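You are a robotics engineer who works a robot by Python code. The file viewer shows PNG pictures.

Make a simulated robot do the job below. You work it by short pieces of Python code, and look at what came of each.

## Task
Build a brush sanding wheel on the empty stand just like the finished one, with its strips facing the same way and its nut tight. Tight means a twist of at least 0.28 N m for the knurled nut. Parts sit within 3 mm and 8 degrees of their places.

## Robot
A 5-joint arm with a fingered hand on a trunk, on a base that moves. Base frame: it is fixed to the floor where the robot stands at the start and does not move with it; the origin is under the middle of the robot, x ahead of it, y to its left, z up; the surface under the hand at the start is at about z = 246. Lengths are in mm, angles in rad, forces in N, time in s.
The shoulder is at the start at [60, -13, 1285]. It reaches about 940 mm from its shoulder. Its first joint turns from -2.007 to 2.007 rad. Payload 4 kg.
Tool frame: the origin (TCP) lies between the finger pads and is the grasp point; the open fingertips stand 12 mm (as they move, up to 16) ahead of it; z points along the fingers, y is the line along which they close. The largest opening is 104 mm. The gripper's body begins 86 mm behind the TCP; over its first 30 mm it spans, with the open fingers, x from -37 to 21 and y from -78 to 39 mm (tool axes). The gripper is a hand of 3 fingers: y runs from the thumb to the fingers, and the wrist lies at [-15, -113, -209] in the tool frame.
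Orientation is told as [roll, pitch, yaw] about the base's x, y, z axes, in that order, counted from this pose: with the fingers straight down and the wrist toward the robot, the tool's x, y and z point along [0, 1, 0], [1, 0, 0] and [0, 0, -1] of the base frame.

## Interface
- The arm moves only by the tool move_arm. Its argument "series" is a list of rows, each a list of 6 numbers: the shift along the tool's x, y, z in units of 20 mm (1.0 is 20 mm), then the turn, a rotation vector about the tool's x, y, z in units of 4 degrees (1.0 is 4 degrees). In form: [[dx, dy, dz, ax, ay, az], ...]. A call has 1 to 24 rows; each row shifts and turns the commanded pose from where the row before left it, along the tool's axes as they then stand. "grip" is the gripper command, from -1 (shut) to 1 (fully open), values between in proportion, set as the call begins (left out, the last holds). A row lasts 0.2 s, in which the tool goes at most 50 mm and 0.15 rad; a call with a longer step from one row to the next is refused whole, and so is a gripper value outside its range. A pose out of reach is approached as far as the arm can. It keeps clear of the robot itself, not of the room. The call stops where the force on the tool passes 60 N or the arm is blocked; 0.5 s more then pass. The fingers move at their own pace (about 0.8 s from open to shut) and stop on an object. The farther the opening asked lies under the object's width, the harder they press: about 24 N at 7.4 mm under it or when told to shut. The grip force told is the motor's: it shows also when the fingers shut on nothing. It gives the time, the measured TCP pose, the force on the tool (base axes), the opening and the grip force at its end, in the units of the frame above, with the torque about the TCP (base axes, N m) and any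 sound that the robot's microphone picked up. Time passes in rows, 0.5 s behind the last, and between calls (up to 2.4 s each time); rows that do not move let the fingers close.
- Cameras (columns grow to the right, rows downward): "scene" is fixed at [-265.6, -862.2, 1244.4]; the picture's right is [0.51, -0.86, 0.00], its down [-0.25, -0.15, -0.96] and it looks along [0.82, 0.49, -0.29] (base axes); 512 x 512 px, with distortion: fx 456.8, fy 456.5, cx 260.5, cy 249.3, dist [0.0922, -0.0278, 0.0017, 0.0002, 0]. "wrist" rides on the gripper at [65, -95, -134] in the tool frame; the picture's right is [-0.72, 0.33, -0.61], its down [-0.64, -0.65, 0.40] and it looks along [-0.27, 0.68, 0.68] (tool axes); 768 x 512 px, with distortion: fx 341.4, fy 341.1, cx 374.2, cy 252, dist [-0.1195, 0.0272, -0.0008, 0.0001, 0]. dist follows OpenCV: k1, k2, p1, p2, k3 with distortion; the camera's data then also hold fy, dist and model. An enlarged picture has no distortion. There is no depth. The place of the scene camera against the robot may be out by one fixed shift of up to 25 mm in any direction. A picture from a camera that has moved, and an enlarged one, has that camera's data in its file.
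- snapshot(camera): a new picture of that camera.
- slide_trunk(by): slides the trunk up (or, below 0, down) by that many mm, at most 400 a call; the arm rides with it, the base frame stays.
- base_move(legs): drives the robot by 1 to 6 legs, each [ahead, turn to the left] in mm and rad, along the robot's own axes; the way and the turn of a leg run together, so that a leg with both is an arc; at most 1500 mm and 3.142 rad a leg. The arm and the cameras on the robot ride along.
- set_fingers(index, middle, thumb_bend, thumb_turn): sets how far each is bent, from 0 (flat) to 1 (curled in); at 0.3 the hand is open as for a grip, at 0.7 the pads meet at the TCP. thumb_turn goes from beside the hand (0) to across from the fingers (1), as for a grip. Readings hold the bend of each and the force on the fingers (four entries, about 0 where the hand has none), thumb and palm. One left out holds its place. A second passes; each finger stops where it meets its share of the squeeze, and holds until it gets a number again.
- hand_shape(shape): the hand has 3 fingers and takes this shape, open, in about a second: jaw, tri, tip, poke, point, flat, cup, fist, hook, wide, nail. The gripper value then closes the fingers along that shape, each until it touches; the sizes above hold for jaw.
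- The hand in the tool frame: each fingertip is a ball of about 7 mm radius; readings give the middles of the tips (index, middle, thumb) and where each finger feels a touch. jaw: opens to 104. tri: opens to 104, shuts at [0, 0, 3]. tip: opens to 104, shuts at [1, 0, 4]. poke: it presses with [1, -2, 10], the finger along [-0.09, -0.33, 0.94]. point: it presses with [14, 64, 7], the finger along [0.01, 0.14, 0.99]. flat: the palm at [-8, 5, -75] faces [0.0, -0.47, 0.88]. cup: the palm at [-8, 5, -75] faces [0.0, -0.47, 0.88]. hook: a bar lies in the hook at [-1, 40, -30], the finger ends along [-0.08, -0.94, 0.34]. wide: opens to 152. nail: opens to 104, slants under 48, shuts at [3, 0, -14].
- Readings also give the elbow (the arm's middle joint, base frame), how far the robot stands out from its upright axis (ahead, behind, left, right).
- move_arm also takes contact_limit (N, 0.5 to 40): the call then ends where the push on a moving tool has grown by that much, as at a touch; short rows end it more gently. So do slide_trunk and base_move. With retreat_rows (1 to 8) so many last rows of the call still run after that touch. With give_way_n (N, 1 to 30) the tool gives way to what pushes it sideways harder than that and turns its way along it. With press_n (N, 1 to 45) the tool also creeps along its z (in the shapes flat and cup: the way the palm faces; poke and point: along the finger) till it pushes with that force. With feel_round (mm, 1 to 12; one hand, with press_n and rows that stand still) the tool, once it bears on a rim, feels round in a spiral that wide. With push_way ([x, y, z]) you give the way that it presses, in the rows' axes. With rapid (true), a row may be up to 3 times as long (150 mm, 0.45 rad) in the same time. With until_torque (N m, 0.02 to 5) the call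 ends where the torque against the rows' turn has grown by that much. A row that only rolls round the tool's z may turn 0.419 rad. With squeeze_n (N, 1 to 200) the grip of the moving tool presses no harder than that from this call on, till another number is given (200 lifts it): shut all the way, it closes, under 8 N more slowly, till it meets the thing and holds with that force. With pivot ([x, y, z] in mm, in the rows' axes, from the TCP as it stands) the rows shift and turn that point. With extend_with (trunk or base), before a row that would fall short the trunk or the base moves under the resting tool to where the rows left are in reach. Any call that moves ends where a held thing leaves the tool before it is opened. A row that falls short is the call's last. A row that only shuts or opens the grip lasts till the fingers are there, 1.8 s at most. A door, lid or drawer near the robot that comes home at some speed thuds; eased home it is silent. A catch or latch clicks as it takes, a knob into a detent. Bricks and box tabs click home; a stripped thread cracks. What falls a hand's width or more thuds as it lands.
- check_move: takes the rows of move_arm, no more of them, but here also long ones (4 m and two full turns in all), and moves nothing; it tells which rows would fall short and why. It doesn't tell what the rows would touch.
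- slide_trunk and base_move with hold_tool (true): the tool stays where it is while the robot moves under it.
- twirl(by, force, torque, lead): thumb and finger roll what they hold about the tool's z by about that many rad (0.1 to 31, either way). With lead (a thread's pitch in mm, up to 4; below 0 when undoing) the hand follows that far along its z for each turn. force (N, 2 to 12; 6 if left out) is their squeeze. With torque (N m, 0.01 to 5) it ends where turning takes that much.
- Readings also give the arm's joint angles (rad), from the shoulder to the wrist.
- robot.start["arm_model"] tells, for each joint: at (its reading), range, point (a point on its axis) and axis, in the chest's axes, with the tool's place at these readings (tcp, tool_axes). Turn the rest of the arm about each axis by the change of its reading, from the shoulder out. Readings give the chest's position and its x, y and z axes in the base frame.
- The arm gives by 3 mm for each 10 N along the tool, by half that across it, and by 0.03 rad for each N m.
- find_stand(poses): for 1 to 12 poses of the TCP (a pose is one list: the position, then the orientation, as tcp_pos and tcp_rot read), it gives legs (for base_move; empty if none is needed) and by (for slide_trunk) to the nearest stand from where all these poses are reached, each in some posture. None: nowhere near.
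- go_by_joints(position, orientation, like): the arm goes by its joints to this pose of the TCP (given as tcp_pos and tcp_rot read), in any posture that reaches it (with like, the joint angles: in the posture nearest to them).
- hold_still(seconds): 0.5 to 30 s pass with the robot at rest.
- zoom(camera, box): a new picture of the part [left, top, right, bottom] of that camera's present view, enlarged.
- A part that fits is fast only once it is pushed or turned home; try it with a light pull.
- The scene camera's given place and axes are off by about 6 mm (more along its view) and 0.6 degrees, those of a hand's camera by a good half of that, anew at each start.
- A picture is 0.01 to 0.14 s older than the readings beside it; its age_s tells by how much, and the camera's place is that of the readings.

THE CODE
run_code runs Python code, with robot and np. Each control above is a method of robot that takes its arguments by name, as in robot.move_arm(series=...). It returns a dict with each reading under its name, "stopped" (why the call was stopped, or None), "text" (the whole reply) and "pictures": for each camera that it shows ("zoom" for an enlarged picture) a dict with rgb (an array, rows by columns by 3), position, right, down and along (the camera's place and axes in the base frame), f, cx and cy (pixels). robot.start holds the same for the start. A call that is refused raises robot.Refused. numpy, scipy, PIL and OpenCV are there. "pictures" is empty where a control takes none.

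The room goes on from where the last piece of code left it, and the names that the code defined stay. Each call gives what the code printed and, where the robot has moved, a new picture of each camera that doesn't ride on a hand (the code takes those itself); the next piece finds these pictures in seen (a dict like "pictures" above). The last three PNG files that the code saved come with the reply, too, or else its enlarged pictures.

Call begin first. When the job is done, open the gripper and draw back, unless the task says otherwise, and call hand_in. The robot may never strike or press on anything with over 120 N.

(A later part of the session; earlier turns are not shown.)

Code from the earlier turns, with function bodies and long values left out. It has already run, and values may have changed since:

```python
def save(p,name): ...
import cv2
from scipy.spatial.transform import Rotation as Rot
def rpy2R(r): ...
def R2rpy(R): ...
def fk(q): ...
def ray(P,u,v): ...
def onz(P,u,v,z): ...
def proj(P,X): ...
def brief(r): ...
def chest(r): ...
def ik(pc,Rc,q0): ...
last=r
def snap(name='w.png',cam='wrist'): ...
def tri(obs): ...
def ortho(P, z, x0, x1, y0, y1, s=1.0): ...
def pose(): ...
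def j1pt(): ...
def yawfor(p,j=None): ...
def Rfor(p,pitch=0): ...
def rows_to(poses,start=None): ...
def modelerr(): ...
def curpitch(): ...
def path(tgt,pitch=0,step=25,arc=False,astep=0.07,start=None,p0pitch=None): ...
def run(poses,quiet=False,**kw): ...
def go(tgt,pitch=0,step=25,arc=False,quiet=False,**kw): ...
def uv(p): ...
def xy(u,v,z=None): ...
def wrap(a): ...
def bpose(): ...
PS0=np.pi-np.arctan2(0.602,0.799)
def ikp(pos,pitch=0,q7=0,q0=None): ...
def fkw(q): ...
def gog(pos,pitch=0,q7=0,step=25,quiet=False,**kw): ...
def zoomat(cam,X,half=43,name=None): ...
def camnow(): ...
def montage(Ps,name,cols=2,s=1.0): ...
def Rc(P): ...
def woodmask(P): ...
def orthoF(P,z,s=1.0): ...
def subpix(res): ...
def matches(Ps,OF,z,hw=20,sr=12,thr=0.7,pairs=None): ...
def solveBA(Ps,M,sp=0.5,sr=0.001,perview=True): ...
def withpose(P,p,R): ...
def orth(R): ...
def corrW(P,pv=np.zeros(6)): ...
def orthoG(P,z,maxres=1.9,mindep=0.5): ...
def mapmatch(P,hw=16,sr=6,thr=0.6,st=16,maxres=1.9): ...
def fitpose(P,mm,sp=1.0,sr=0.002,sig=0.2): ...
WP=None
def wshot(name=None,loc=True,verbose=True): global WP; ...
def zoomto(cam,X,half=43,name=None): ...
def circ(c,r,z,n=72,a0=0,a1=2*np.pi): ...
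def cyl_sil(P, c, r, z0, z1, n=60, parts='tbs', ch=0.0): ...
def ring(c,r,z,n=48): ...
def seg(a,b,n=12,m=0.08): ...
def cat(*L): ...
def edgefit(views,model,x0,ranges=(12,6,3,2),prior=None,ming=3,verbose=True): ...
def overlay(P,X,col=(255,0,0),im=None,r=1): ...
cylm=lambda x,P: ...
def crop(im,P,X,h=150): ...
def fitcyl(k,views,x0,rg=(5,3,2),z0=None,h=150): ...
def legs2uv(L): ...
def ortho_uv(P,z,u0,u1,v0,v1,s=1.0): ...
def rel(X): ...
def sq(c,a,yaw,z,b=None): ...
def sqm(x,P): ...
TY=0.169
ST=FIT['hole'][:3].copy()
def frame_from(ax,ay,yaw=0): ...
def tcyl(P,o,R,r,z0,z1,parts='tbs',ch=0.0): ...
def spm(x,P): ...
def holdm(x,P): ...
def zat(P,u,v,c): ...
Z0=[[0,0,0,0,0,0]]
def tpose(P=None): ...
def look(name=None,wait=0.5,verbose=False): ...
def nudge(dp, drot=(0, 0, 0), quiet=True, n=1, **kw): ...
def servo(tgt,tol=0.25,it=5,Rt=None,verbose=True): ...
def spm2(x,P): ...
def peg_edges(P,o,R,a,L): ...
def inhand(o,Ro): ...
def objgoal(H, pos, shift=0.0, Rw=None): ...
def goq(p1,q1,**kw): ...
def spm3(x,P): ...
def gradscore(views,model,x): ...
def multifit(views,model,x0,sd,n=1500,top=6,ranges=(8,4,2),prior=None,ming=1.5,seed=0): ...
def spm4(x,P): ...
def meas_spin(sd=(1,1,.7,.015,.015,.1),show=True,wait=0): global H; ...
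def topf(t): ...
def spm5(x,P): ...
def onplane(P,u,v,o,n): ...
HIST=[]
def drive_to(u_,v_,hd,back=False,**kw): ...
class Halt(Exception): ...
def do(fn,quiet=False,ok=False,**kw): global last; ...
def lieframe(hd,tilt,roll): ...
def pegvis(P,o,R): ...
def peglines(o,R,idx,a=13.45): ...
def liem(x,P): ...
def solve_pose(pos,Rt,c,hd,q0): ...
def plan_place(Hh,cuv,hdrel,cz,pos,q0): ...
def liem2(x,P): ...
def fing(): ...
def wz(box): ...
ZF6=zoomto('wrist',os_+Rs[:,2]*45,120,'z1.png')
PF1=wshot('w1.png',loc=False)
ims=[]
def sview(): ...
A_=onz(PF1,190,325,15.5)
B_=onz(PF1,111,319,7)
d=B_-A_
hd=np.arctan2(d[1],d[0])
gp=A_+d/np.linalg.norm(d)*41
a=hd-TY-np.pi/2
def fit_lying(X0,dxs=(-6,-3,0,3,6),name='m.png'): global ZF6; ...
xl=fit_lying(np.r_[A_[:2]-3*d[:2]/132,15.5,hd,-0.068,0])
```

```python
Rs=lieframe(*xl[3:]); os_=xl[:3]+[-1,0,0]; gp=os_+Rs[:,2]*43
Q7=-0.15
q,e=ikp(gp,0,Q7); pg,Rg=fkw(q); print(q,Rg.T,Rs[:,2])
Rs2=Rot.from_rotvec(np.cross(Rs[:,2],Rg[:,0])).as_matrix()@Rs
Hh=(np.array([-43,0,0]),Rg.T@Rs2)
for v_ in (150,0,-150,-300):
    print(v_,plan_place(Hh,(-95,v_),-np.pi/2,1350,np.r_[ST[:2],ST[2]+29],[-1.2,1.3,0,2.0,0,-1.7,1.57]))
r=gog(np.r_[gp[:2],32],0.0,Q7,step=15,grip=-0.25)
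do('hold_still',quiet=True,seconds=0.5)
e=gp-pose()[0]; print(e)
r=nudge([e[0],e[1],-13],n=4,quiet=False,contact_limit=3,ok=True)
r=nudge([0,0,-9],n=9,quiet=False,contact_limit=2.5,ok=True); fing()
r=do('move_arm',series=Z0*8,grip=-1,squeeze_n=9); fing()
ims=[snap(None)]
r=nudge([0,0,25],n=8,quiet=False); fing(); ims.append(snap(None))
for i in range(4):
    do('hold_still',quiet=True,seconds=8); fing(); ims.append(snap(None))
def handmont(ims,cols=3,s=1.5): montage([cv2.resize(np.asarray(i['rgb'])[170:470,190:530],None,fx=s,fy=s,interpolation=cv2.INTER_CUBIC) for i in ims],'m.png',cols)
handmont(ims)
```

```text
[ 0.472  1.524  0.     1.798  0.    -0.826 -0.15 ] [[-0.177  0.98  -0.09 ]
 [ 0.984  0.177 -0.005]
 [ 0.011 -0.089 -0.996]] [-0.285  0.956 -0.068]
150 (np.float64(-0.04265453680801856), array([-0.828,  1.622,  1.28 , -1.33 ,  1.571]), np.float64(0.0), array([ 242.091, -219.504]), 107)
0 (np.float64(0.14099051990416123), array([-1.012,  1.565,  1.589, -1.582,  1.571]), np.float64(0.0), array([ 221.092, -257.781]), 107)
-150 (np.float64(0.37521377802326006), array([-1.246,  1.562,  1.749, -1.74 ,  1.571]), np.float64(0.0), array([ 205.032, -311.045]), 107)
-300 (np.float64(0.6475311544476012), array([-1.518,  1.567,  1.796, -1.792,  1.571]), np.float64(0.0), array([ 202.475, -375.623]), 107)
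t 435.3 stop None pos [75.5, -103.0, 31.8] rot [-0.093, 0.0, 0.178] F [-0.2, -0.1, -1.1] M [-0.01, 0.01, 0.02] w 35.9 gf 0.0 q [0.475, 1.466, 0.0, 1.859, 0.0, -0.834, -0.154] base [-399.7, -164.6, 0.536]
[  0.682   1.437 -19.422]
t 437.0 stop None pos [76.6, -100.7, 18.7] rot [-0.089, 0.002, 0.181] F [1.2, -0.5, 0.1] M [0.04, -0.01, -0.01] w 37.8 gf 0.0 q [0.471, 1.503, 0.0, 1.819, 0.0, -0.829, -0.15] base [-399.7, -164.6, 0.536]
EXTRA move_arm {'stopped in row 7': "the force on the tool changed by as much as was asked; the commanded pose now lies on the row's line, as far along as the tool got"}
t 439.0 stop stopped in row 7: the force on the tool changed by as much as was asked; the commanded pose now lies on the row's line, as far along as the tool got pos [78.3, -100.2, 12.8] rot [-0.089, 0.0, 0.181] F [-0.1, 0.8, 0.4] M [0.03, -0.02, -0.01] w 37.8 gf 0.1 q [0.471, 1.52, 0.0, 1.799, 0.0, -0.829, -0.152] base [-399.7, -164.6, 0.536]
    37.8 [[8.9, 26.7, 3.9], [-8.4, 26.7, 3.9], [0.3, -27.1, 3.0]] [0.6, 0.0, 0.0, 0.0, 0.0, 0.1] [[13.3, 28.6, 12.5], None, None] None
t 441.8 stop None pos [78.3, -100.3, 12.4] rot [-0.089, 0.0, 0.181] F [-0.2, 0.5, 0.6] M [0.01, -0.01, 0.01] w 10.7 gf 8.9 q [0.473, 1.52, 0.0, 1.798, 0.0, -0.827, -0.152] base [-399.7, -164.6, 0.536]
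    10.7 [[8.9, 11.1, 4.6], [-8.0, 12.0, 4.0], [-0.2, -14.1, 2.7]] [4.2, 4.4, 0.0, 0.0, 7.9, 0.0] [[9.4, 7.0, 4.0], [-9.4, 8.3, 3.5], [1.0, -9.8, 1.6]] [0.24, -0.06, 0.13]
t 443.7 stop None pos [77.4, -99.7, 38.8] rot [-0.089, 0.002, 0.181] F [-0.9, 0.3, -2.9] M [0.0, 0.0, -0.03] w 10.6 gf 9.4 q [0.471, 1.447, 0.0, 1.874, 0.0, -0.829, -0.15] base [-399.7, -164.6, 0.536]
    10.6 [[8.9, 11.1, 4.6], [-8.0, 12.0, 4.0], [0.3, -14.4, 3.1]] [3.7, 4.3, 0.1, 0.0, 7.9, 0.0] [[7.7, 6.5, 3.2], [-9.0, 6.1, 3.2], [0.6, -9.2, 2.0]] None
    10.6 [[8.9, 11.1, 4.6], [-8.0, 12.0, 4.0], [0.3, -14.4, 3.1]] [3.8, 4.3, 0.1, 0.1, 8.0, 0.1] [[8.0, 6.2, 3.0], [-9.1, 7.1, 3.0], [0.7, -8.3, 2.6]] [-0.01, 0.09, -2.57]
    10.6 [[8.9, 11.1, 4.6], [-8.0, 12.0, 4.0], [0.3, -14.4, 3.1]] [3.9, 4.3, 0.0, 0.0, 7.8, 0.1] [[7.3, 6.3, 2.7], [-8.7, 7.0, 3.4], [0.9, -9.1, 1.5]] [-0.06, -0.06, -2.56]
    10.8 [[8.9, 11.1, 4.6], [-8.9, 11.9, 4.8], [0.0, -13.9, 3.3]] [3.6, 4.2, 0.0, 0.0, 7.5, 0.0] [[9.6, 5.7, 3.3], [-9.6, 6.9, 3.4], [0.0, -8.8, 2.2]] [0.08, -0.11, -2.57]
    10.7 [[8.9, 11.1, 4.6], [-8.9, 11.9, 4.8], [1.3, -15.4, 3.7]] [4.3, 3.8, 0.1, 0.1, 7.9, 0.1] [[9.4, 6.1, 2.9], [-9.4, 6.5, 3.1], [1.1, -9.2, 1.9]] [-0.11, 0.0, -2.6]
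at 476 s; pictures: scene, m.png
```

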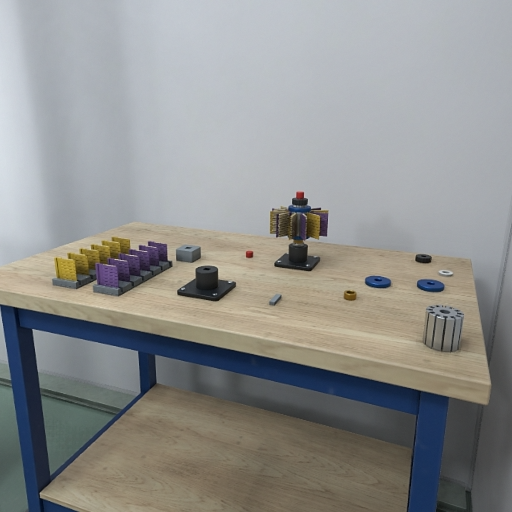

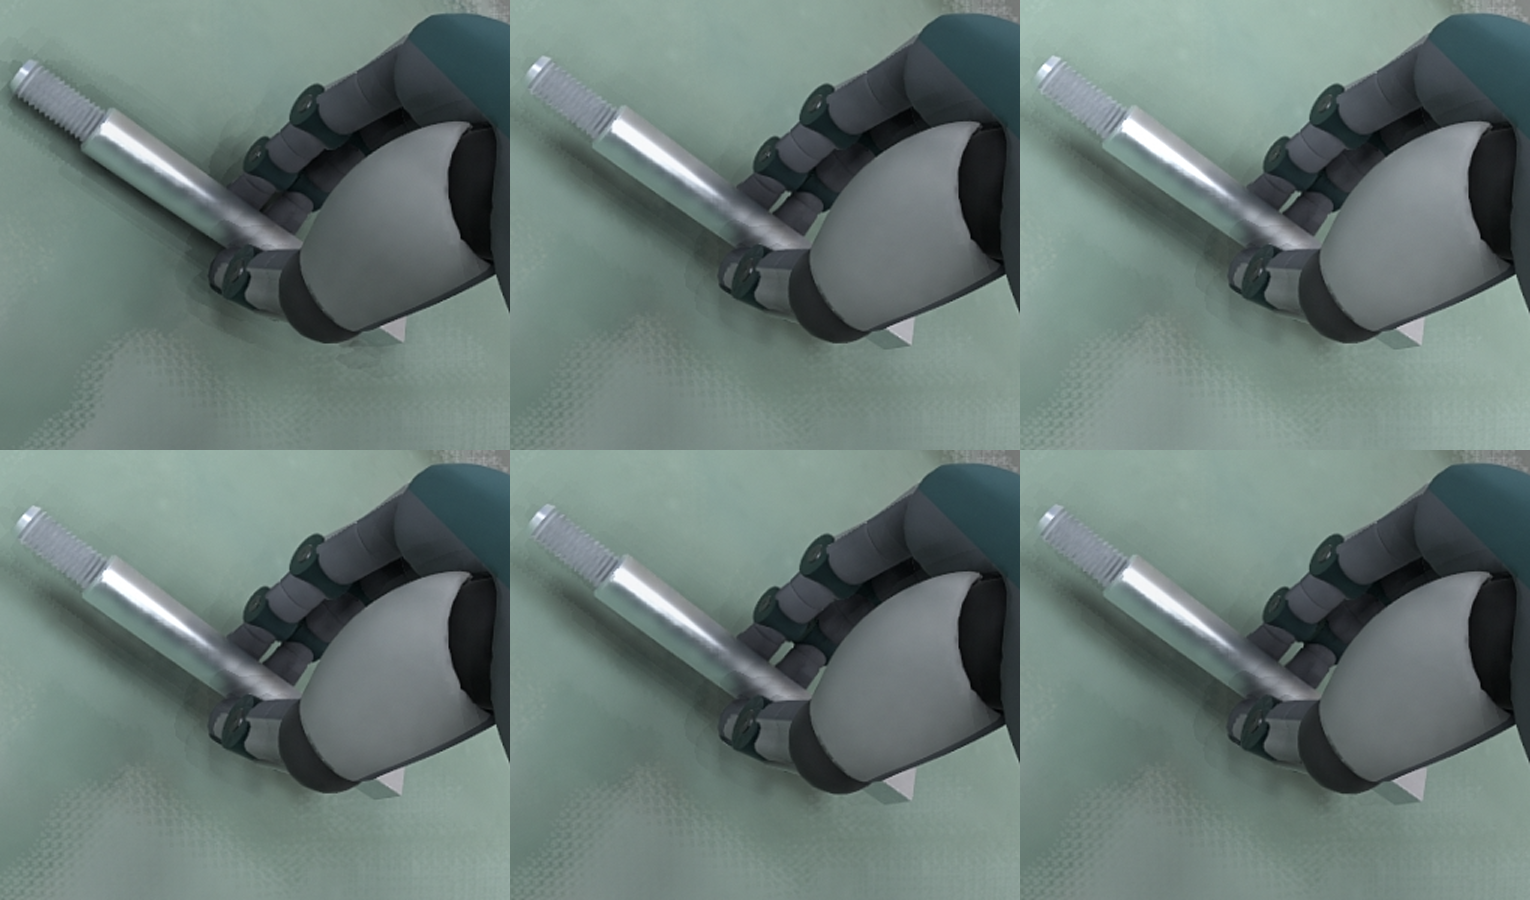

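```python
def tiltq(th):
    # tool y level, tool x raised by th: returns pitch, q7
    az=-0.799*np.cos(th); s=np.arccos(az); q7=np.arcsin(np.clip(np.sin(th)/np.sin(s),-1,1)); return s-PS0,q7
def tilt_to(pos,th0,th1,n,**kw):
    p0=pose()[0]; poses=[]; q=np.array(last['joint angles'])
    for i in range(1,n+1):
        s=i/n; s=s*s*(3-2*s); p=p0*(1-s)+np.array(pos)*s; a,q7=tiltq(th0*(1-s)+th1*s); q,e=ikp(p,a,q7,q); assert e<1,(i,q,e); poses.append((p,fkw(q)[1]))
    return run(poses,**kw)
print([tiltq(t) for t in (0,.5,1,1.57)])
r=gog(xy(190,-110,105),0,Q7,step=12); fing(); ims=[snap(None)]
r=tilt_to(xy(200,-110,105),-0.09,0.85,24); fing(); ims.append(snap(None))
do('hold_still',quiet=True,seconds=8); fing(); ims.append(snap(None))
r=tilt_to(xy(190,-110,105),0.85,0.0,24); fing(); ims.append(snap(None))
handmont(ims,2)
```

```text
[(np.float64(0.000534297120381666), np.float64(0.0)), (np.float64(-0.14803305765839614), np.float64(0.7374852904456997)), (np.float64(-0.47871779778666657), np.float64(1.2023209523190717)), (np.float64(-0.9244598361100143), np.float64(1.570317470723529))]
t 478.8 stop None pos [206.2, -75.8, 104.1] rot [-0.089, 0.007, 0.205] F [0.3, -0.2, -2.5] M [0.05, 0.0, 0.03] w 10.4 gf 9.4 q [0.443, 1.299, 0.0, 1.637, 0.0, -0.44, -0.15] base [-399.7, -164.6, 0.536]
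    10.4 [[8.9, 11.1, 4.6], [-8.9, 11.9, 4.8], [0.4, -15.7, 2.2]] [4.1, 3.8, 0.0, 0.1, 7.6, 0.0] [[9.9, 6.9, 2.9], [-9.0, 7.3, 3.3], [0.5, -9.4, 1.4]] None
t 483.8 stop None pos [215.2, -75.3, 105.8] rot [0.846, -0.006, -0.741] F [0.2, -0.4, -2.4] M [0.03, -0.01, -0.02] w 10.3 gf 9.2 q [0.492, 1.492, 0.0, 1.679, 0.0, -1.045, 1.075] base [-399.7, -164.6, 0.536]
    10.3 [[9.2, 10.4, 4.4], [-8.9, 11.9, 4.8], [-0.9, -14.8, 2.5]] [3.7, 4.0, 0.0, 0.0, 7.8, 0.1] [[8.1, 4.9, 3.1], [-8.6, 6.7, 3.1], [0.0, -9.1, 2.0]] None
    10.4 [[8.3, 10.0, 3.9], [-8.9, 11.9, 4.8], [0.1, -14.4, 2.1]] [4.2, 3.7, 0.1, 0.1, 7.9, 0.1] [[7.3, 6.1, 3.0], [-9.2, 7.0, 2.9], [-0.1, -9.4, 3.0]] [-0.06, 0.09, -2.56]
t 496.9 stop None pos [205.0, -75.0, 106.2] rot [0.004, 0.0, 0.075] F [0.4, -0.3, -2.2] M [0.01, -0.02, 0.02] w 10.4 gf 9.5 q [0.452, 1.297, 0.0, 1.644, 0.0, -0.445, 0.005] base [-399.7, -164.6, 0.536]
    10.4 [[8.9, 11.7, 4.3], [-8.9, 11.9, 4.8], [-0.1, -14.0, 2.7]] [4.2, 3.6, 0.0, 0.0, 7.5, 0.0] [[7.9, 5.6, 2.9], [-9.7, 6.9, 2.6], [0.5, -9.0, 1.5]] None
at 497 s; pictures: scene, m.png
```

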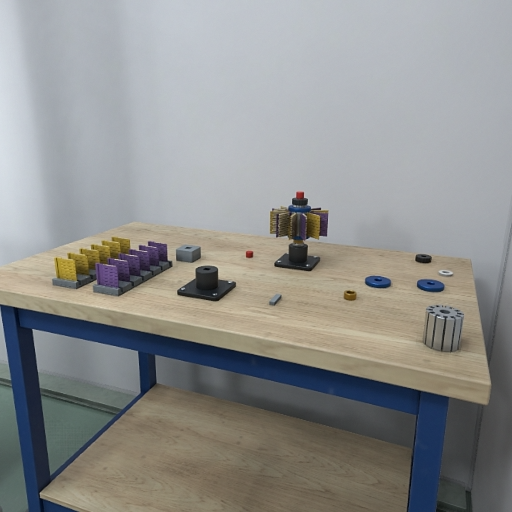

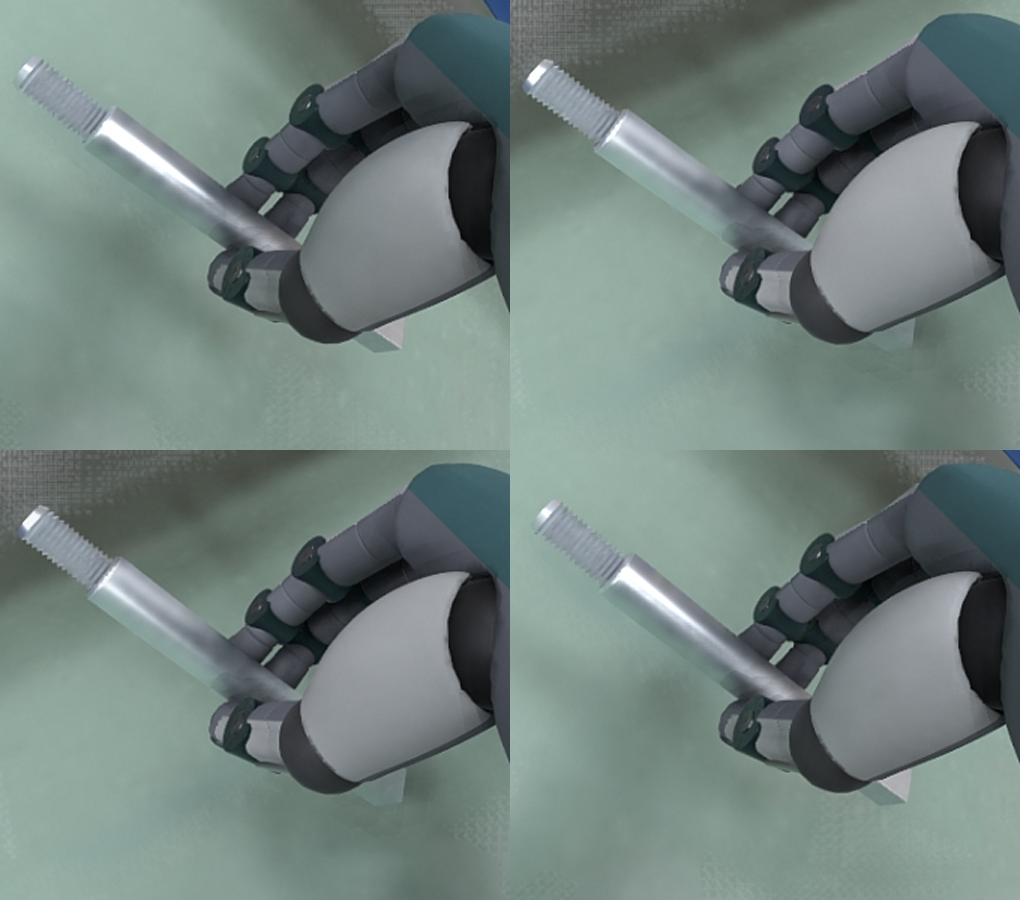

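```python
do('slide_trunk',quiet=True,by=380); do('slide_trunk',quiet=True,by=370); fing()
r=gog(xy(170,-250,1010),0,0,step=15); fing()
r=tilt_to(xy(170,-280,1020),0,1.0,24); r=tilt_to(xy(170,-280,1020),1.0,np.pi/2,16); fing()
P=wshot('w.png'); Zs=zoomto('scene',pose()[0]+[0,0,8],60,'z1.png')
```

```text
10.4 [[8.9, 11.7, 4.3], [-8.9, 11.9, 4.8], [-0.1, -14.0, 2.7]] [4.1, 3.5, 0.1, 0.0, 7.5, 0.1] [[8.1, 5.8, 3.5], [-10.1, 7.1, 3.4], [0.5, -8.9, 1.9]] None
t 510.0 stop None pos [209.2, -215.8, 1011.1] rot [-0.003, -0.002, -0.17] F [-0.2, 1.1, -2.5] M [-0.04, -0.01, -0.01] w 11.0 gf 8.9 q [0.702, 0.876, 0.0, 1.887, 0.0, -0.267, -0.003] base [-399.7, -164.6, 0.536]
    11.0 [[8.9, 11.7, 4.3], [-8.9, 11.9, 4.8], [-0.1, -14.0, 2.7]] [4.4, 3.5, 0.0, 0.1, 7.7, 0.0] [[9.1, 6.3, 3.6], [-9.8, 7.7, 3.5], [-0.4, -8.8, 1.4]] None
t 515.2 stop None pos [215.7, -247.5, 1020.5] rot [0.994, 0.007, -1.106] F [-0.7, 0.5, -3.3] M [0.02, -0.03, 0.01] w 10.4 gf 8.9 q [0.796, 1.077, 0.0, 2.042, 0.0, -1.094, 1.204] base [-399.7, -164.6, 0.536]
t 518.7 stop None pos [215.3, -247.8, 1020.0] rot [1.573, 0.004, -1.186] F [-0.5, 0.0, -1.6] M [0.0, 0.0, -0.02] w 10.4 gf 8.7 q [0.791, 1.422, 0.0, 1.831, 0.0, -1.682, 1.574] base [-399.7, -164.6, 0.536]
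    10.4 [[8.4, 9.8, 3.8], [-8.9, 11.9, 4.8], [-0.6, -13.8, 2.5]] [4.7, 3.1, 0.1, 0.0, 7.8, 0.0] [[8.1, 5.7, 3.0], [-9.8, 7.3, 2.8], [0.1, -9.0, 1.0]] None
loc (75, array([ 1.763, -0.55 ,  1.565, -2.338,  0.437,  0.292]), 0.0535333457683862, array([0.266, 0.205, 0.412, 0.419, 0.418, 0.538]))
at 519 s; pictures: scene, w.png, z1.png
```

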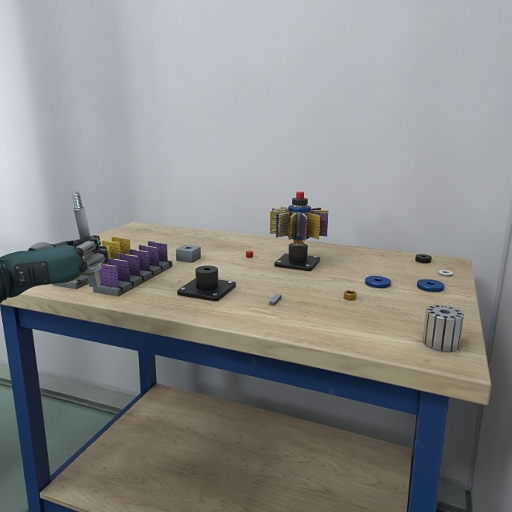

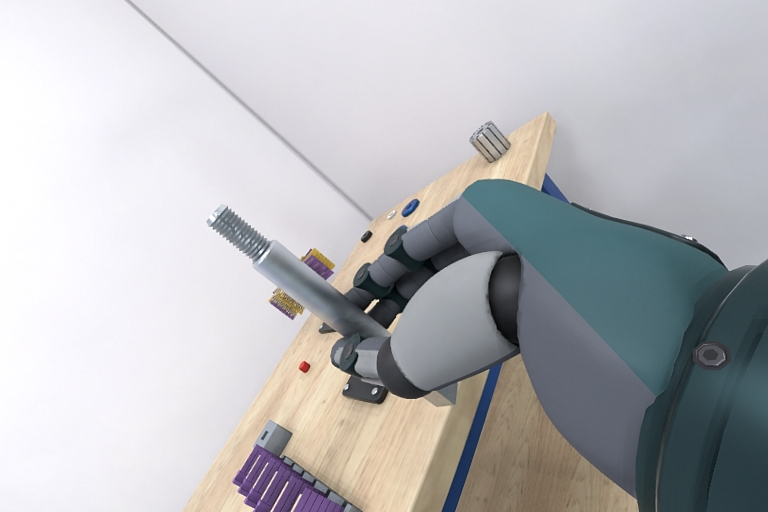

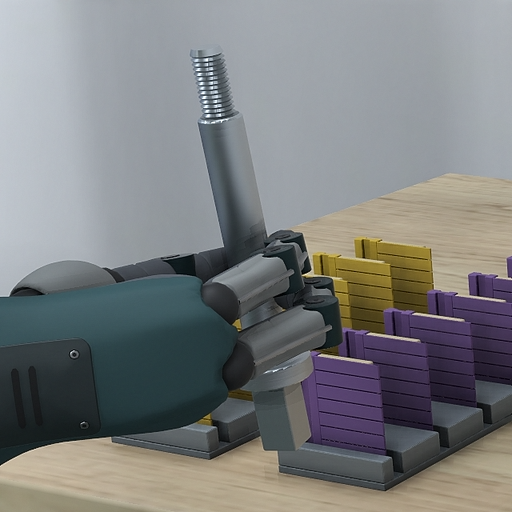

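```python
Zw=zoomto('wrist',pose()[0]+[0,0,10],135)
def spm6(x,P):
    o=x[:3];R=frame_from(x[3],x[4],x[5]); wrist=P['rgb'].shape[1]>600
    L=[tcyl(P,o,R,7.95,68,103,'s'),tcyl(P,o,R,7.95,70,100,'s'),tcyl(P,o,R,5.6,108,130,'s')]
    C=[np.array([i*6.72,k*6.72,0]) for i,k in((1,1),(-1,1),(-1,-1),(1,-1))]; dn=np.array([0,0,-29])
    if not wrist:
        L+=[tcyl(P,o,R,5.0,0,132,'t'),tcyl(P,o,R,14.75,0,6,'b')]
    for i in P['idx']: L.append(seg(o+R@(C[i]+dn),o+R@(C[i]+dn*(0.65 if wrist else 0.25))))
    for i in range(4):
        if i in P['idx'] and (i+1)%4 in P['idx'] and (len(P['idx'])==2 or i!=[k for k in range(4) if k not in P['idx']][0]): L.append(seg(o+R@(C[i]+dn),o+R@(C[(i+1)%4]+dn),8))
    return cat(*L)
def fit6(Zs,Zw,o,Ro,sd=(1.5,1.5,1,.02,.02,.08),yaws=(0,)):
    xv=Ro[:,0]-Ro[:,2]*Ro[2,0]/Ro[2,2]; res=[]
    for dy in yaws:
        x0=np.array([*o,Ro[0,2]/Ro[2,2],Ro[1,2]/Ro[2,2],np.arctan2(xv[1],xv[0])+dy])
        for Z in (Zs,Zw): Z['idx']=pegvis(Z,x0[:3],frame_from(*x0[3:]))
        x=multifit([Zs,Zw],spm6,x0,sd,n=500,top=4); res.append((gradscore([Zs,Zw],spm6,x),x,Zs['idx'],Zw['idx']))
    sc,x,Zs['idx'],Zw['idx']=max(res,key=lambda t:t[0])
    montage([overlay(Z,spm6(x,Z)[0]) for Z in (Zw,Zs)],'m.png'); print([round(t[0],1) for t in res])
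    return x
T_,e=tri([(Zs,206,52),(WP,215,213)]); B_,e2=tri([(Zs,285,448),(WP,446,401)]); print(T_,e,B_,e2,np.linalg.norm(T_-B_))
d=(T_-B_)/np.linalg.norm(T_-B_)
x=fit6(Zs,Zw,T_-132*d,frame_from(d[0]/d[2],d[1]/d[2],0.3),yaws=(-.5,-.25,0,.25,.5,.75))
H=inhand(x[:3],frame_from(*x[3:6])); print(x,H)
for v_ in (150,50,-50,-150,-300):
    print(v_,plan_place(H,(-95,v_),-np.pi/2,1350,np.r_[ST[:2],ST[2]+29],[-1.2,1.3,0,2.0,0,-1.7,1.57]))
```

```text
[ 205.372 -245.597 1107.721] [0.49, 0.49] [ 223.231 -245.65   946.204] [0.53, 0.53] 162.50120165013197
fit [ 219.342 -247.284  977.781   -0.108    0.011    0.089] n 219 med px 0.25
fit [ 218.948 -248.055  977.93    -0.103    0.021    0.382] n 267 med px 0.22
fit [ 218.947 -248.057  977.933   -0.103    0.021    0.382] n 267 med px 0.23
fit [ 218.944 -248.055  977.934   -0.103    0.021    0.383] n 267 med px 0.23
fit [ 218.941 -248.058  977.932   -0.103    0.021    0.382] n 267 med px 0.23
fit [ 217.372 -246.676  977.7     -0.084    0.004    0.951] n 202 med px 0.39
[np.float64(12.3), np.float64(13.9), np.float64(13.9), np.float64(13.9), np.float64(13.9), np.float64(10.5)]
[ 218.944 -248.055  977.934   -0.103    0.021    0.383] (array([-44.176,   0.513,  -0.016]), array([[ 0.087, -0.061,  0.994],
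       [-0.002, -0.998, -0.061],
       [ 0.996,  0.003, -0.087]]))
150 (np.float64(-0.0963957547684593), array([-0.829,  1.546,  1.353, -1.221,  1.567]), np.float64(0.0), array([ 245.399, -222.058]), 133)
50 (np.float64(0.020528447166742958), array([-0.946,  1.499,  1.575, -1.396,  1.567]), np.float64(0.0), array([ 231.487, -245.585]), 133)
-50 (np.float64(0.15995364192036432), array([-1.085,  1.484,  1.725, -1.532,  1.567]), np.float64(0.0), array([ 218.623, -275.523]), 133)
-150 (np.float64(0.3216662744918777), array([-1.247,  1.485,  1.819, -1.627,  1.567]), np.float64(0.0), array([ 209.083, -312.081]), 133)
-300 (np.float64(0.5940147857038993), array([-1.519,  1.49 ,  1.867, -1.679,  1.567]), np.float64(0.0), array([ 206.656, -375.539]), 133)
at 519 s; pictures: m.png
```

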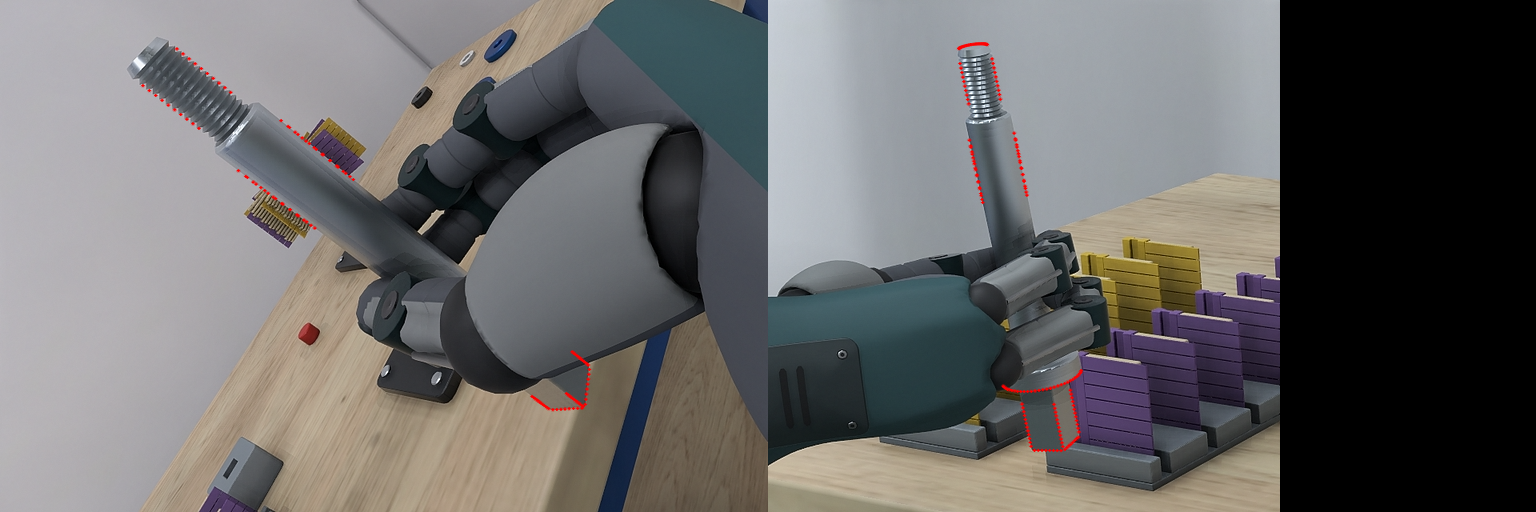

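```python
nudge([0,0,25],n=4)
drive_to(-152,-12,None); fing()
def yawerr(y): return (y-TY+np.pi/4)%(np.pi/2)-np.pi/4
tg=np.r_[ST[:2],ST[2]+29]
p1,R1,yw,q1,e=objgoal(H,tg+[0,0,60]); print(yawerr(yw),e,q1); goq(p1,q1,step=10)
p1,R1,yw,q1,e=objgoal(H,tg+[0,0,12]); goq(p1,q1,step=8); fing()
def meas6(wait=0.5,**kw):
    global H
    p,R=look(wait=wait); o=p+R@H[0]; Ro=R@H[1]
    Zs=zoomto('scene',o+Ro[:,2]*45,43); Zw=zoomto('wrist',o+Ro[:,2]*45,140)
    x=fit6(Zs,Zw,o,Ro,**kw)
    H=inhand(x[:3],frame_from(*x[3:6])); tip=x[:3]-29*frame_from(*x[3:6])[:,2]
    print('H',H[0],H[1][:,2],'tip-hole',tip-ST,'tilt',x[3:5],'yaw',yawerr(x[5]),WP.get('fit'))
    return x,tip
x,tip=meas6()
```

```text
base uv [-156.502  -15.295] hd 0.29400000000000004 j1 [-95.254   1.964]
    9.7 [[7.6, 10.8, 4.3], [-8.9, 11.9, 4.8], [0.4, -14.0, 3.5]] [4.7, 3.2, 0.0, 0.0, 7.9, 0.0] [[8.1, 5.9, 3.6], [-10.1, 7.7, 3.4], [0.4, -8.6, 1.8]] None
0.0056823624744144485 5.160484743226586e-13 [ 0.936  1.321  0.     1.724  0.    -1.368  1.567]
t 526.3 stop None pos [496.1, -274.6, 1035.8] rot [1.485, 0.057, -1.399] F [0.4, -0.1, -0.4] M [0.0, -0.01, 0.01] w 9.7 gf 8.5 q [0.937, 1.323, 0.0, 1.724, 0.0, -1.374, 1.566] base [-151.8, -41.4, 0.463]
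EXTRA move_arm {'stopped in row 1': 'the held thing left the tool; the commanded pose is now the measured one'}
STOP move_arm stopped in row 1: the held thing left the tool; the commanded pose is now the measured one
Traceback (most recent call last):
  File "code37", line 15, in goq
    return gog(p1,q1[1]+q1[3]+q1[5]-PS0,q1[6],**kw)
  File "code14", line 23, in gog
    return run(poses,quiet=quiet,**kw)
  File "code11", line 24, in run
    r=do('move_arm',quiet=True,series=rows[i:i+24],**kw)
  File "code55", line 15, in do
    print('STOP',fn,r['stopped']); raise Halt(r['stopped'])
                                   ^^^^^^^^^^^^^^^^^^^^^^^^
Halt: stopped in row 1: the held thing left the tool; the commanded pose is now the measured one
at 527 s; pictures: scene
```

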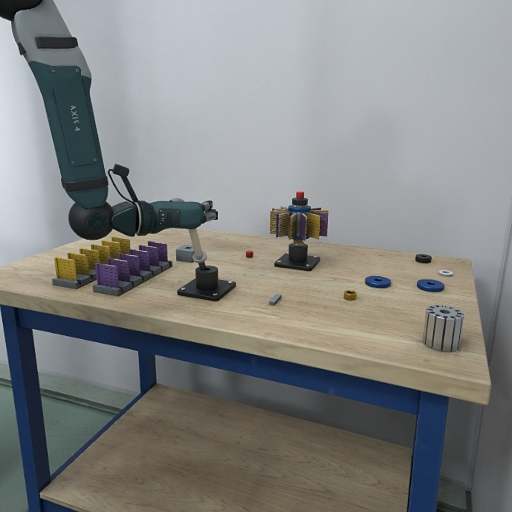

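```python
print(HIST[-2][1]); print(last['text'])
P=wshot('w.png'); Zs=zoomto('scene',np.r_[ST[:2]+[-10,10],975],45,'z1.png'); Zw=zoomto('wrist',np.r_[ST[:2]+[-10,10],960],110,'z2.png')
```

```text
time_s: 526.3
tcp_pos: [496.1, -274.6, 1035.8]
tcp_rot: [1.485, 0.057, -1.399]
contact_force: [0.4, -0.1, -0.4]
moment: [0.0, -0.01, 0.01]
gripper_width: 9.7
gripper_force: 8.5
shape: tri
bend: [0.71, 0.7, 0.65, 1.0]
finger forces: [0.0, 0.1, 0.0, 0.0, 0.1, 0.3]
fingertips: [[7.1, 5.7, 1.7], [-9.1, 9.0, 2.7], [3.3, -5.0, 0.2]]
joint angles: [0.937, 1.323, 0.0, 1.724, 0.0, -1.374, 1.566]
elbow: [204.4, -168.4, 1396.5]
joints allow a turn about the tool's z of: [0.175, -0.175]
trunk travel left (down, up): [-861.0, 129.0]
robot x, y, heading: [-151.8, -41.4, 0.463]
stands out: [485.0, 286.0, 326.0, 538.0]
chest position: [-148.5, -39.6, 1347.6]
chest axes: [[0.8939, 0.4483, 0.0], [-0.4483, 0.8939, 0.0], [-0.0001, 0.0, 1.0]]
stops so far: 1
time_s: 527.2
tcp_pos: [493.7, -273.8, 1037.4]
tcp_rot: [1.485, 0.057, -1.399]
contact_force: [-0.1, -1.0, 0.6]
moment: [-0.01, 0.04, 0.01]
gripper_width: 0.0
gripper_force: 9.4
shape: tri
bend: [0.7, 0.71, 0.7, 1.0]
finger forces: [0.1, 0.0, 0.0, 0.0, 0.0, 0.9]
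fingertips: [[7.8, 2.9, 3.5], [-9.0, 2.5, 3.9], [-0.3, -3.6, 2.6]]
joint angles: [0.937, 1.321, 0.0, 1.726, 0.0, -1.372, 1.566]
elbow: [204.7, -165.3, 1397.8]
joints allow a turn about the tool's z of: [0.175, -0.175]
trunk travel left (down, up): [-861.0, 129.0]
robot x, y, heading: [-151.8, -41.4, 0.463]
stands out: [486.0, 286.0, 326.0, 532.0]
chest position: [-148.8, -39.6, 1347.5]
chest axes: [[0.8939, 0.4483, 0.0003], [-0.4483, 0.8939, -0.0002], [-0.0003, 0.0, 1.0]]
stops so far: 1
stopped in row 1: the held thing left the tool; the commanded pose is now the measured one
loc (220, array([ 1.085,  0.108,  0.291, -1.239,  0.607,  0.475]), 0.057679911066315974, array([0.048, 0.071, 0.066, 0.163, 0.123, 0.045]))
at 527 s; pictures: w.png, z1.png, z2.png
```

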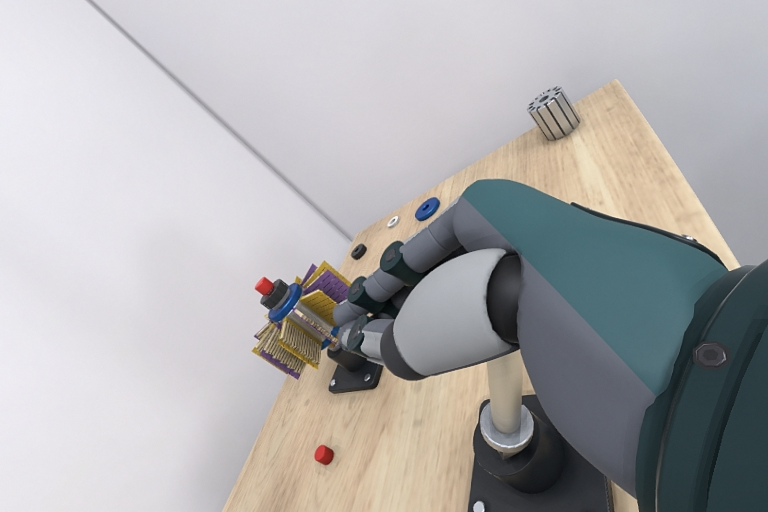

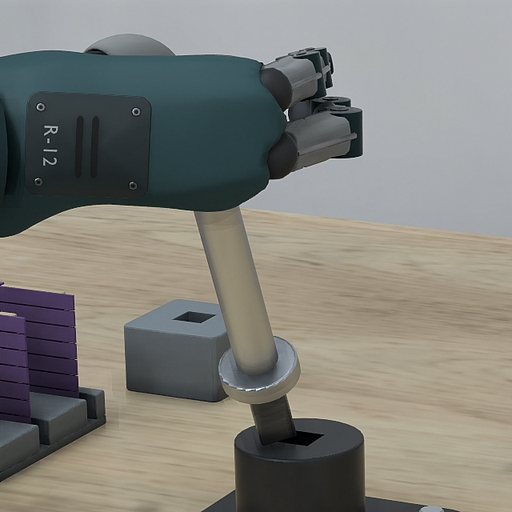

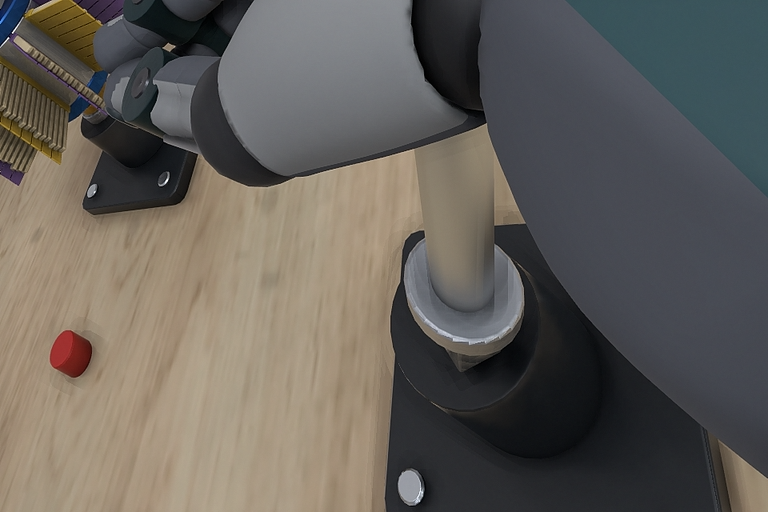

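```python
def spm7(x,P):
    o=x[:3];R=frame_from(x[3],x[4],x[5]); wrist=P['rgb'].shape[1]>600
    L=[tcyl(P,o,R,7.95,12,38 if wrist else 62,'s'),tcyl(P,o,R,7.95,15,35 if wrist else 58,'s'),tcyl(P,o,R,14.75,0,6,'bs')]
    C=[np.array([i*6.72,k*6.72,0]) for i,k in((1,1),(-1,1),(-1,-1),(1,-1))]; dn=np.array([0,0,-29])
    for i in P['idx']: L.append(seg(o+R@(C[i]+dn),o+R@(C[i]+dn*(0.8 if wrist else 0.4))))
    return cat(*L)
A_,e=tri([(Zs,258,370),(Zw,464,292)]); print(A_,e)
res=[]
for yw in np.arange(-0.7,0.9,0.2):
    x0=np.array([*(A_-[1,1,3]),-0.42,0.05,yw])
    for Z in (Zs,Zw): Z['idx']=pegvis(Z,x0[:3],frame_from(*x0[3:]))
    Zw['idx']=[max(Zw['idx'],key=lambda i:proj(Zw,x0[:3]+frame_from(*x0[3:])@(np.array([(1,1,0),(-1,1,0),(-1,-1,0),(1,-1,0)][i])*6.72+[0,0,-29]))[0,1])]
    x=multifit([Zs,Zw],spm7,x0,(1.2,1.2,1.2,.06,.06,.06),n=600,top=4); res.append((gradscore([Zs,Zw],spm7,x),x,Zs['idx'],Zw['idx']))
sc,x,Zs['idx'],Zw['idx']=max(res,key=lambda t:t[0]); print([round(t[0],1) for t in res])
montage([overlay(Z,spm7(x,Z)[0]) for Z in (Zw,Zs)],'m.png')
Ro=frame_from(*x[3:]); p,R=tpose()
for z in (-29,0,60,80,104,132): print(z,x[:3]+Ro[:,2]*z-ST,R.T@(x[:3]+Ro[:,2]*z-p))
print([ (x[:3]+Ro@np.array([i*6.72,k*6.72,-29])-ST).round(1) for i,k in((1,1),(-1,1),(-1,-1),(1,-1))])
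ax=np.cross(Ro[:,2],[0,0,1]); Ru=Rot.from_rotvec(ax/np.linalg.norm(ax)*np.arccos(Ro[2,2])).as_matrix()@Ro; print('upright yaw err',yawerr(np.arctan2(Ru[1,0],Ru[0,0])))
```

```text
[ 471.74  -271.027  934.981] [0.34, 0.34]
fit [ 470.961 -273.555  932.958   -0.431   -0.093   -0.718] n 203 med px 0.38
fit [ 470.957 -273.564  932.963   -0.43    -0.093   -0.72 ] n 204 med px 0.34
fit [ 470.931 -273.572  932.985   -0.432   -0.094  269.462] n 203 med px 0.3
fit [ 472.891 -272.073  932.792   -0.492   -0.141    0.728] n 192 med px 0.26
fit [ 472.924 -272.062  932.787   -0.493   -0.142    0.724] n 192 med px 0.26
fit [ 472.899 -272.047  932.818   -0.494   -0.144    0.726] n 201 med px 0.26
fit [ 471.04  -273.747  932.888   -0.423   -0.078    0.726] n 202 med px 0.27
fit [ 472.902 -272.042  932.819   -0.494   -0.144    0.728] n 201 med px 0.26
[np.float64(12.7), np.float64(12.7), np.float64(12.4), np.float64(13.1), np.float64(13.3), np.float64(13.6), np.float64(12.7), np.float64(13.6)]
-29 [-6.841  5.396  4.19 ] [-133.036   -0.706    0.522]
0 [-19.585   1.69   29.975] [-108.459   -0.704  -14.872]
60 [-45.952  -5.978  83.323] [-57.61   -0.699 -46.721]
80 [-54.741  -8.534 101.106] [-40.661  -0.698 -57.338]
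104 [-65.288 -11.602 122.445] [-20.321  -0.696 -70.078]
132 [-77.592 -15.18  147.34 ] [  3.408  -0.694 -84.941]
[array([-7. , 14.8,  5.4]), array([-15.4,   5.8,   0. ]), array([-6.6, -4. ,  2.9]), array([1.7, 5. , 8.4])]
upright yaw err 0.6059363426792888
at 527 s; pictures: m.png
```

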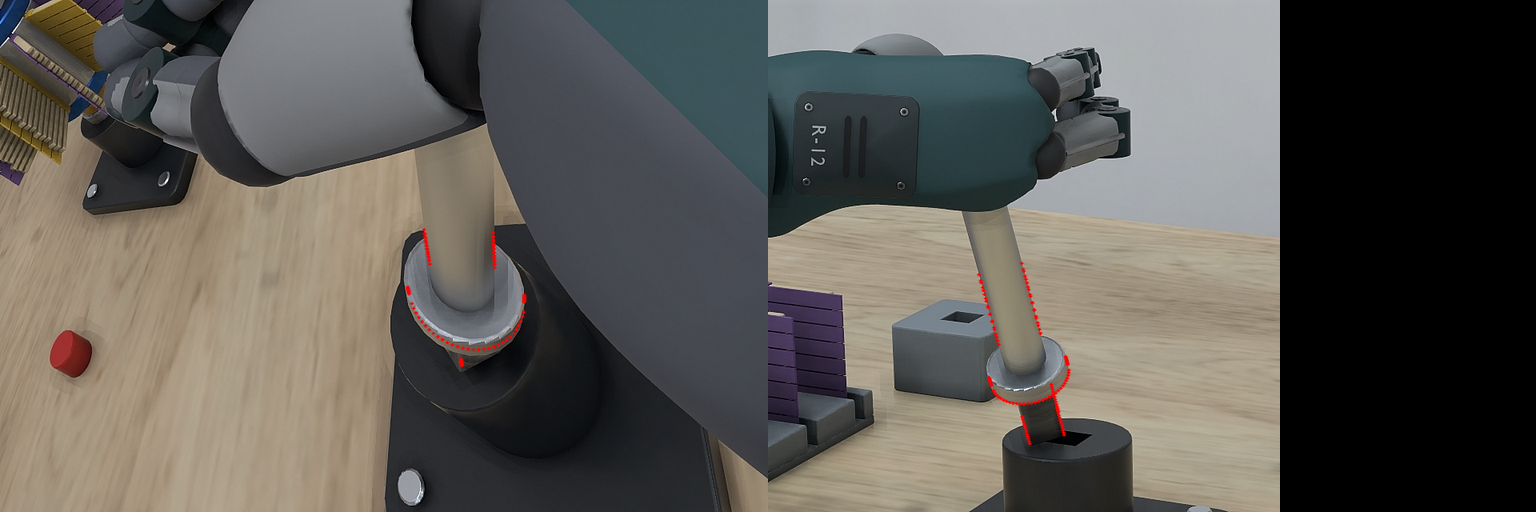

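```python
def meas7(x0,sd=(1.5,1.5,1,.04,.04,.15),dyaws=(0,-.35,.35),wait=0,name='m.png'):
    p,R=look(wait=wait)
    Zs=zoomto('scene',x0[:3]+[0,0,45],45); Zw=zoomto('wrist',x0[:3]+[0,0,10],100); res=[]
    for dy in dyaws:
        xx=np.array(x0)+[0,0,0,0,0,dy]
        for Z in (Zs,Zw): Z['idx']=pegvis(Z,xx[:3],frame_from(*xx[3:]))
        Zw['idx']=[max(Zw['idx'],key=lambda i:proj(Zw,xx[:3]+frame_from(*xx[3:])@(np.array([(1,1,0),(-1,1,0),(-1,-1,0),(1,-1,0)][i])*6.72+[0,0,-29]))[0,1])]
        import io,contextlib
        with contextlib.redirect_stdout(io.StringIO()): x=multifit([Zs,Zw],spm7,xx,sd,n=700,top=4,prior=[99,99,99,9,9,2])
        res.append((gradscore([Zs,Zw],spm7,x),x,Zs['idx'],Zw['idx']))
    sc,x,Zs['idx'],Zw['idx']=max(res,key=lambda t:t[0])
    montage([overlay(Z,spm7(x,Z)[0]) for Z in (Zw,Zs)],name)
    Ro=frame_from(*x[3:]); ax=np.cross(Ro[:,2],[0,0,1]); Ru=Rot.from_rotvec(ax/np.linalg.norm(ax)*np.arccos(Ro[2,2])).as_matrix()@Ro
    a=R.T@(x[:3]-p); dd=R.T@Ro[:,2]
    print('x',x,'score',round(sc,1),'tip-hole',x[:3]-29*Ro[:,2]-ST,'yawerr',round(yawerr(np.arctan2(Ru[1,0],Ru[0,0])),3),'rod at hand x=0',a-dd*a[0]/dd[0],'dir',dd,'GZ',-a[0]/dd[0])
    return x
x7=x.copy()
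dirh=np.array([0.97,0.2,0])
r=nudge(dirh*15,n=10,quiet=False); fing()
r=nudge(dirh*15+[0,0,-8],n=10,quiet=False); fing()
x7=meas7(np.array([479,-271,933,-0.24,-0.06,0.72]))
```

```text
t 529.6 stop None pos [508.1, -273.4, 1035.2] rot [1.48, 0.061, -1.389] F [-0.1, -0.5, 3.0] M [-0.02, 0.17, 0.03] w 0.0 gf 9.0 q [0.925, 1.326, 0.0, 1.686, 0.0, -1.332, 1.566] base [-151.8, -41.4, 0.463]
    0.0 [[7.8, 2.9, 3.5], [-9.2, 1.7, 3.0], [0.1, -5.3, 2.3]] [0.0, 0.0, 0.1, 0.0, 0.0, 2.7] None None
EXTRA move_arm {'out of reach, approached as far as the arm can': "row 8 (row 8: the arm can't take that pose from this posture; short by 4.0 mm and 0.017 rad)"}
t 531.5 stop None pos [519.6, -271.3, 1029.9] rot [1.489, 0.056, -1.38] F [0.1, 0.3, -0.2] M [0.01, 0.04, 0.02] w 0.0 gf 9.6 q [0.916, 1.354, 0.0, 1.635, 0.0, -1.321, 1.566] base [-151.8, -41.4, 0.463]
    0.0 [[7.8, 2.9, 3.5], [-9.2, 1.7, 3.0], [0.1, -5.3, 2.3]] [0.0, 0.0, 0.1, 0.1, 0.1, 0.0] None None
zoom pose differs [ 0.  -0.1  0.1]
x [ 478.379 -272.16   934.488   -0.295    0.017    0.495] score 5.0 tip-hole [-5.903  1.097  3.833] yawerr 0.345 rod at hand x=0 [  0.    -16.016 -73.737] dir [ 0.927 -0.123 -0.353] GZ 110.14145679392058
at 533 s; pictures: scene, m.png
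```

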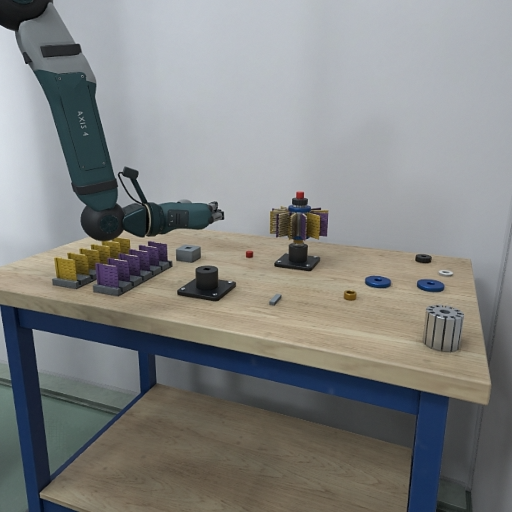

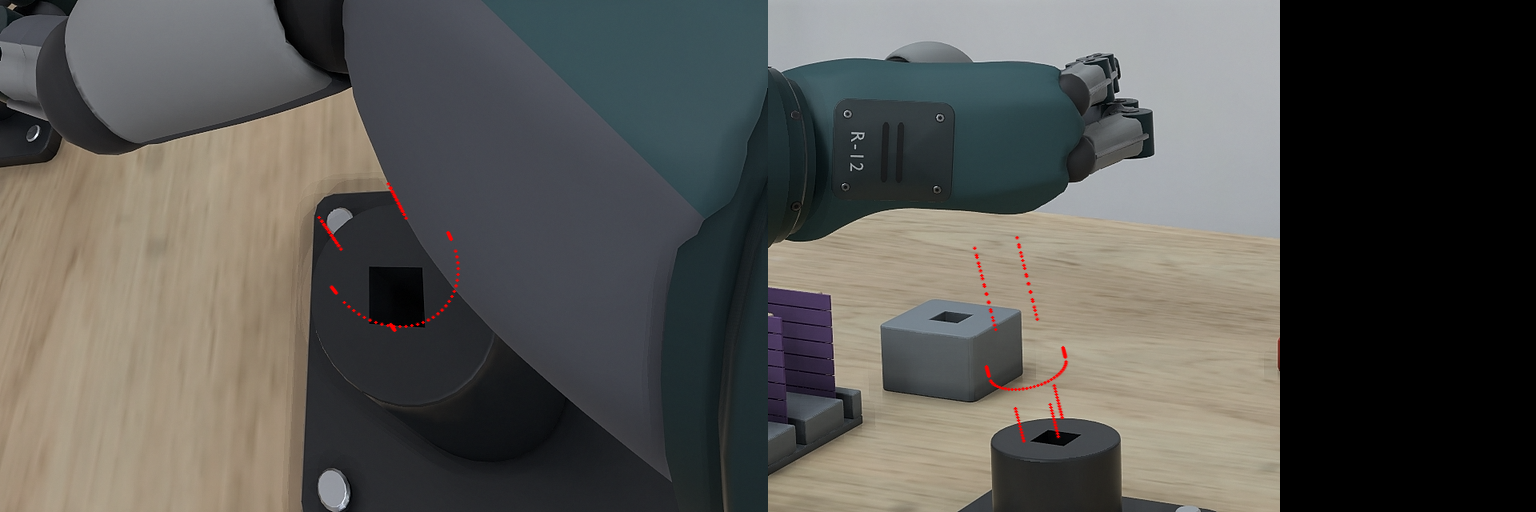

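```python
for f,t in HIST[-3:]: print(f,[l for l in t.split('\n') if 'heard' in l or 'stop' in l])
save(WP,'w.png')
do('hold_still',quiet=True,seconds=2)
ims=[robot.zoom(camera='scene',box=b)['pictures']['zoom'] for b in ([0,180,256,436],[256,180,512,436])]
montage(ims,'m.png',2)
```

```text
move_arm ['stops so far: 1', 'stopped in row 1: the held thing left the tool; the commanded pose is now the measured one']
move_arm ['stops so far: 1']
move_arm ['stops so far: 1']
at 535 s; pictures: scene, w.png, m.png
```

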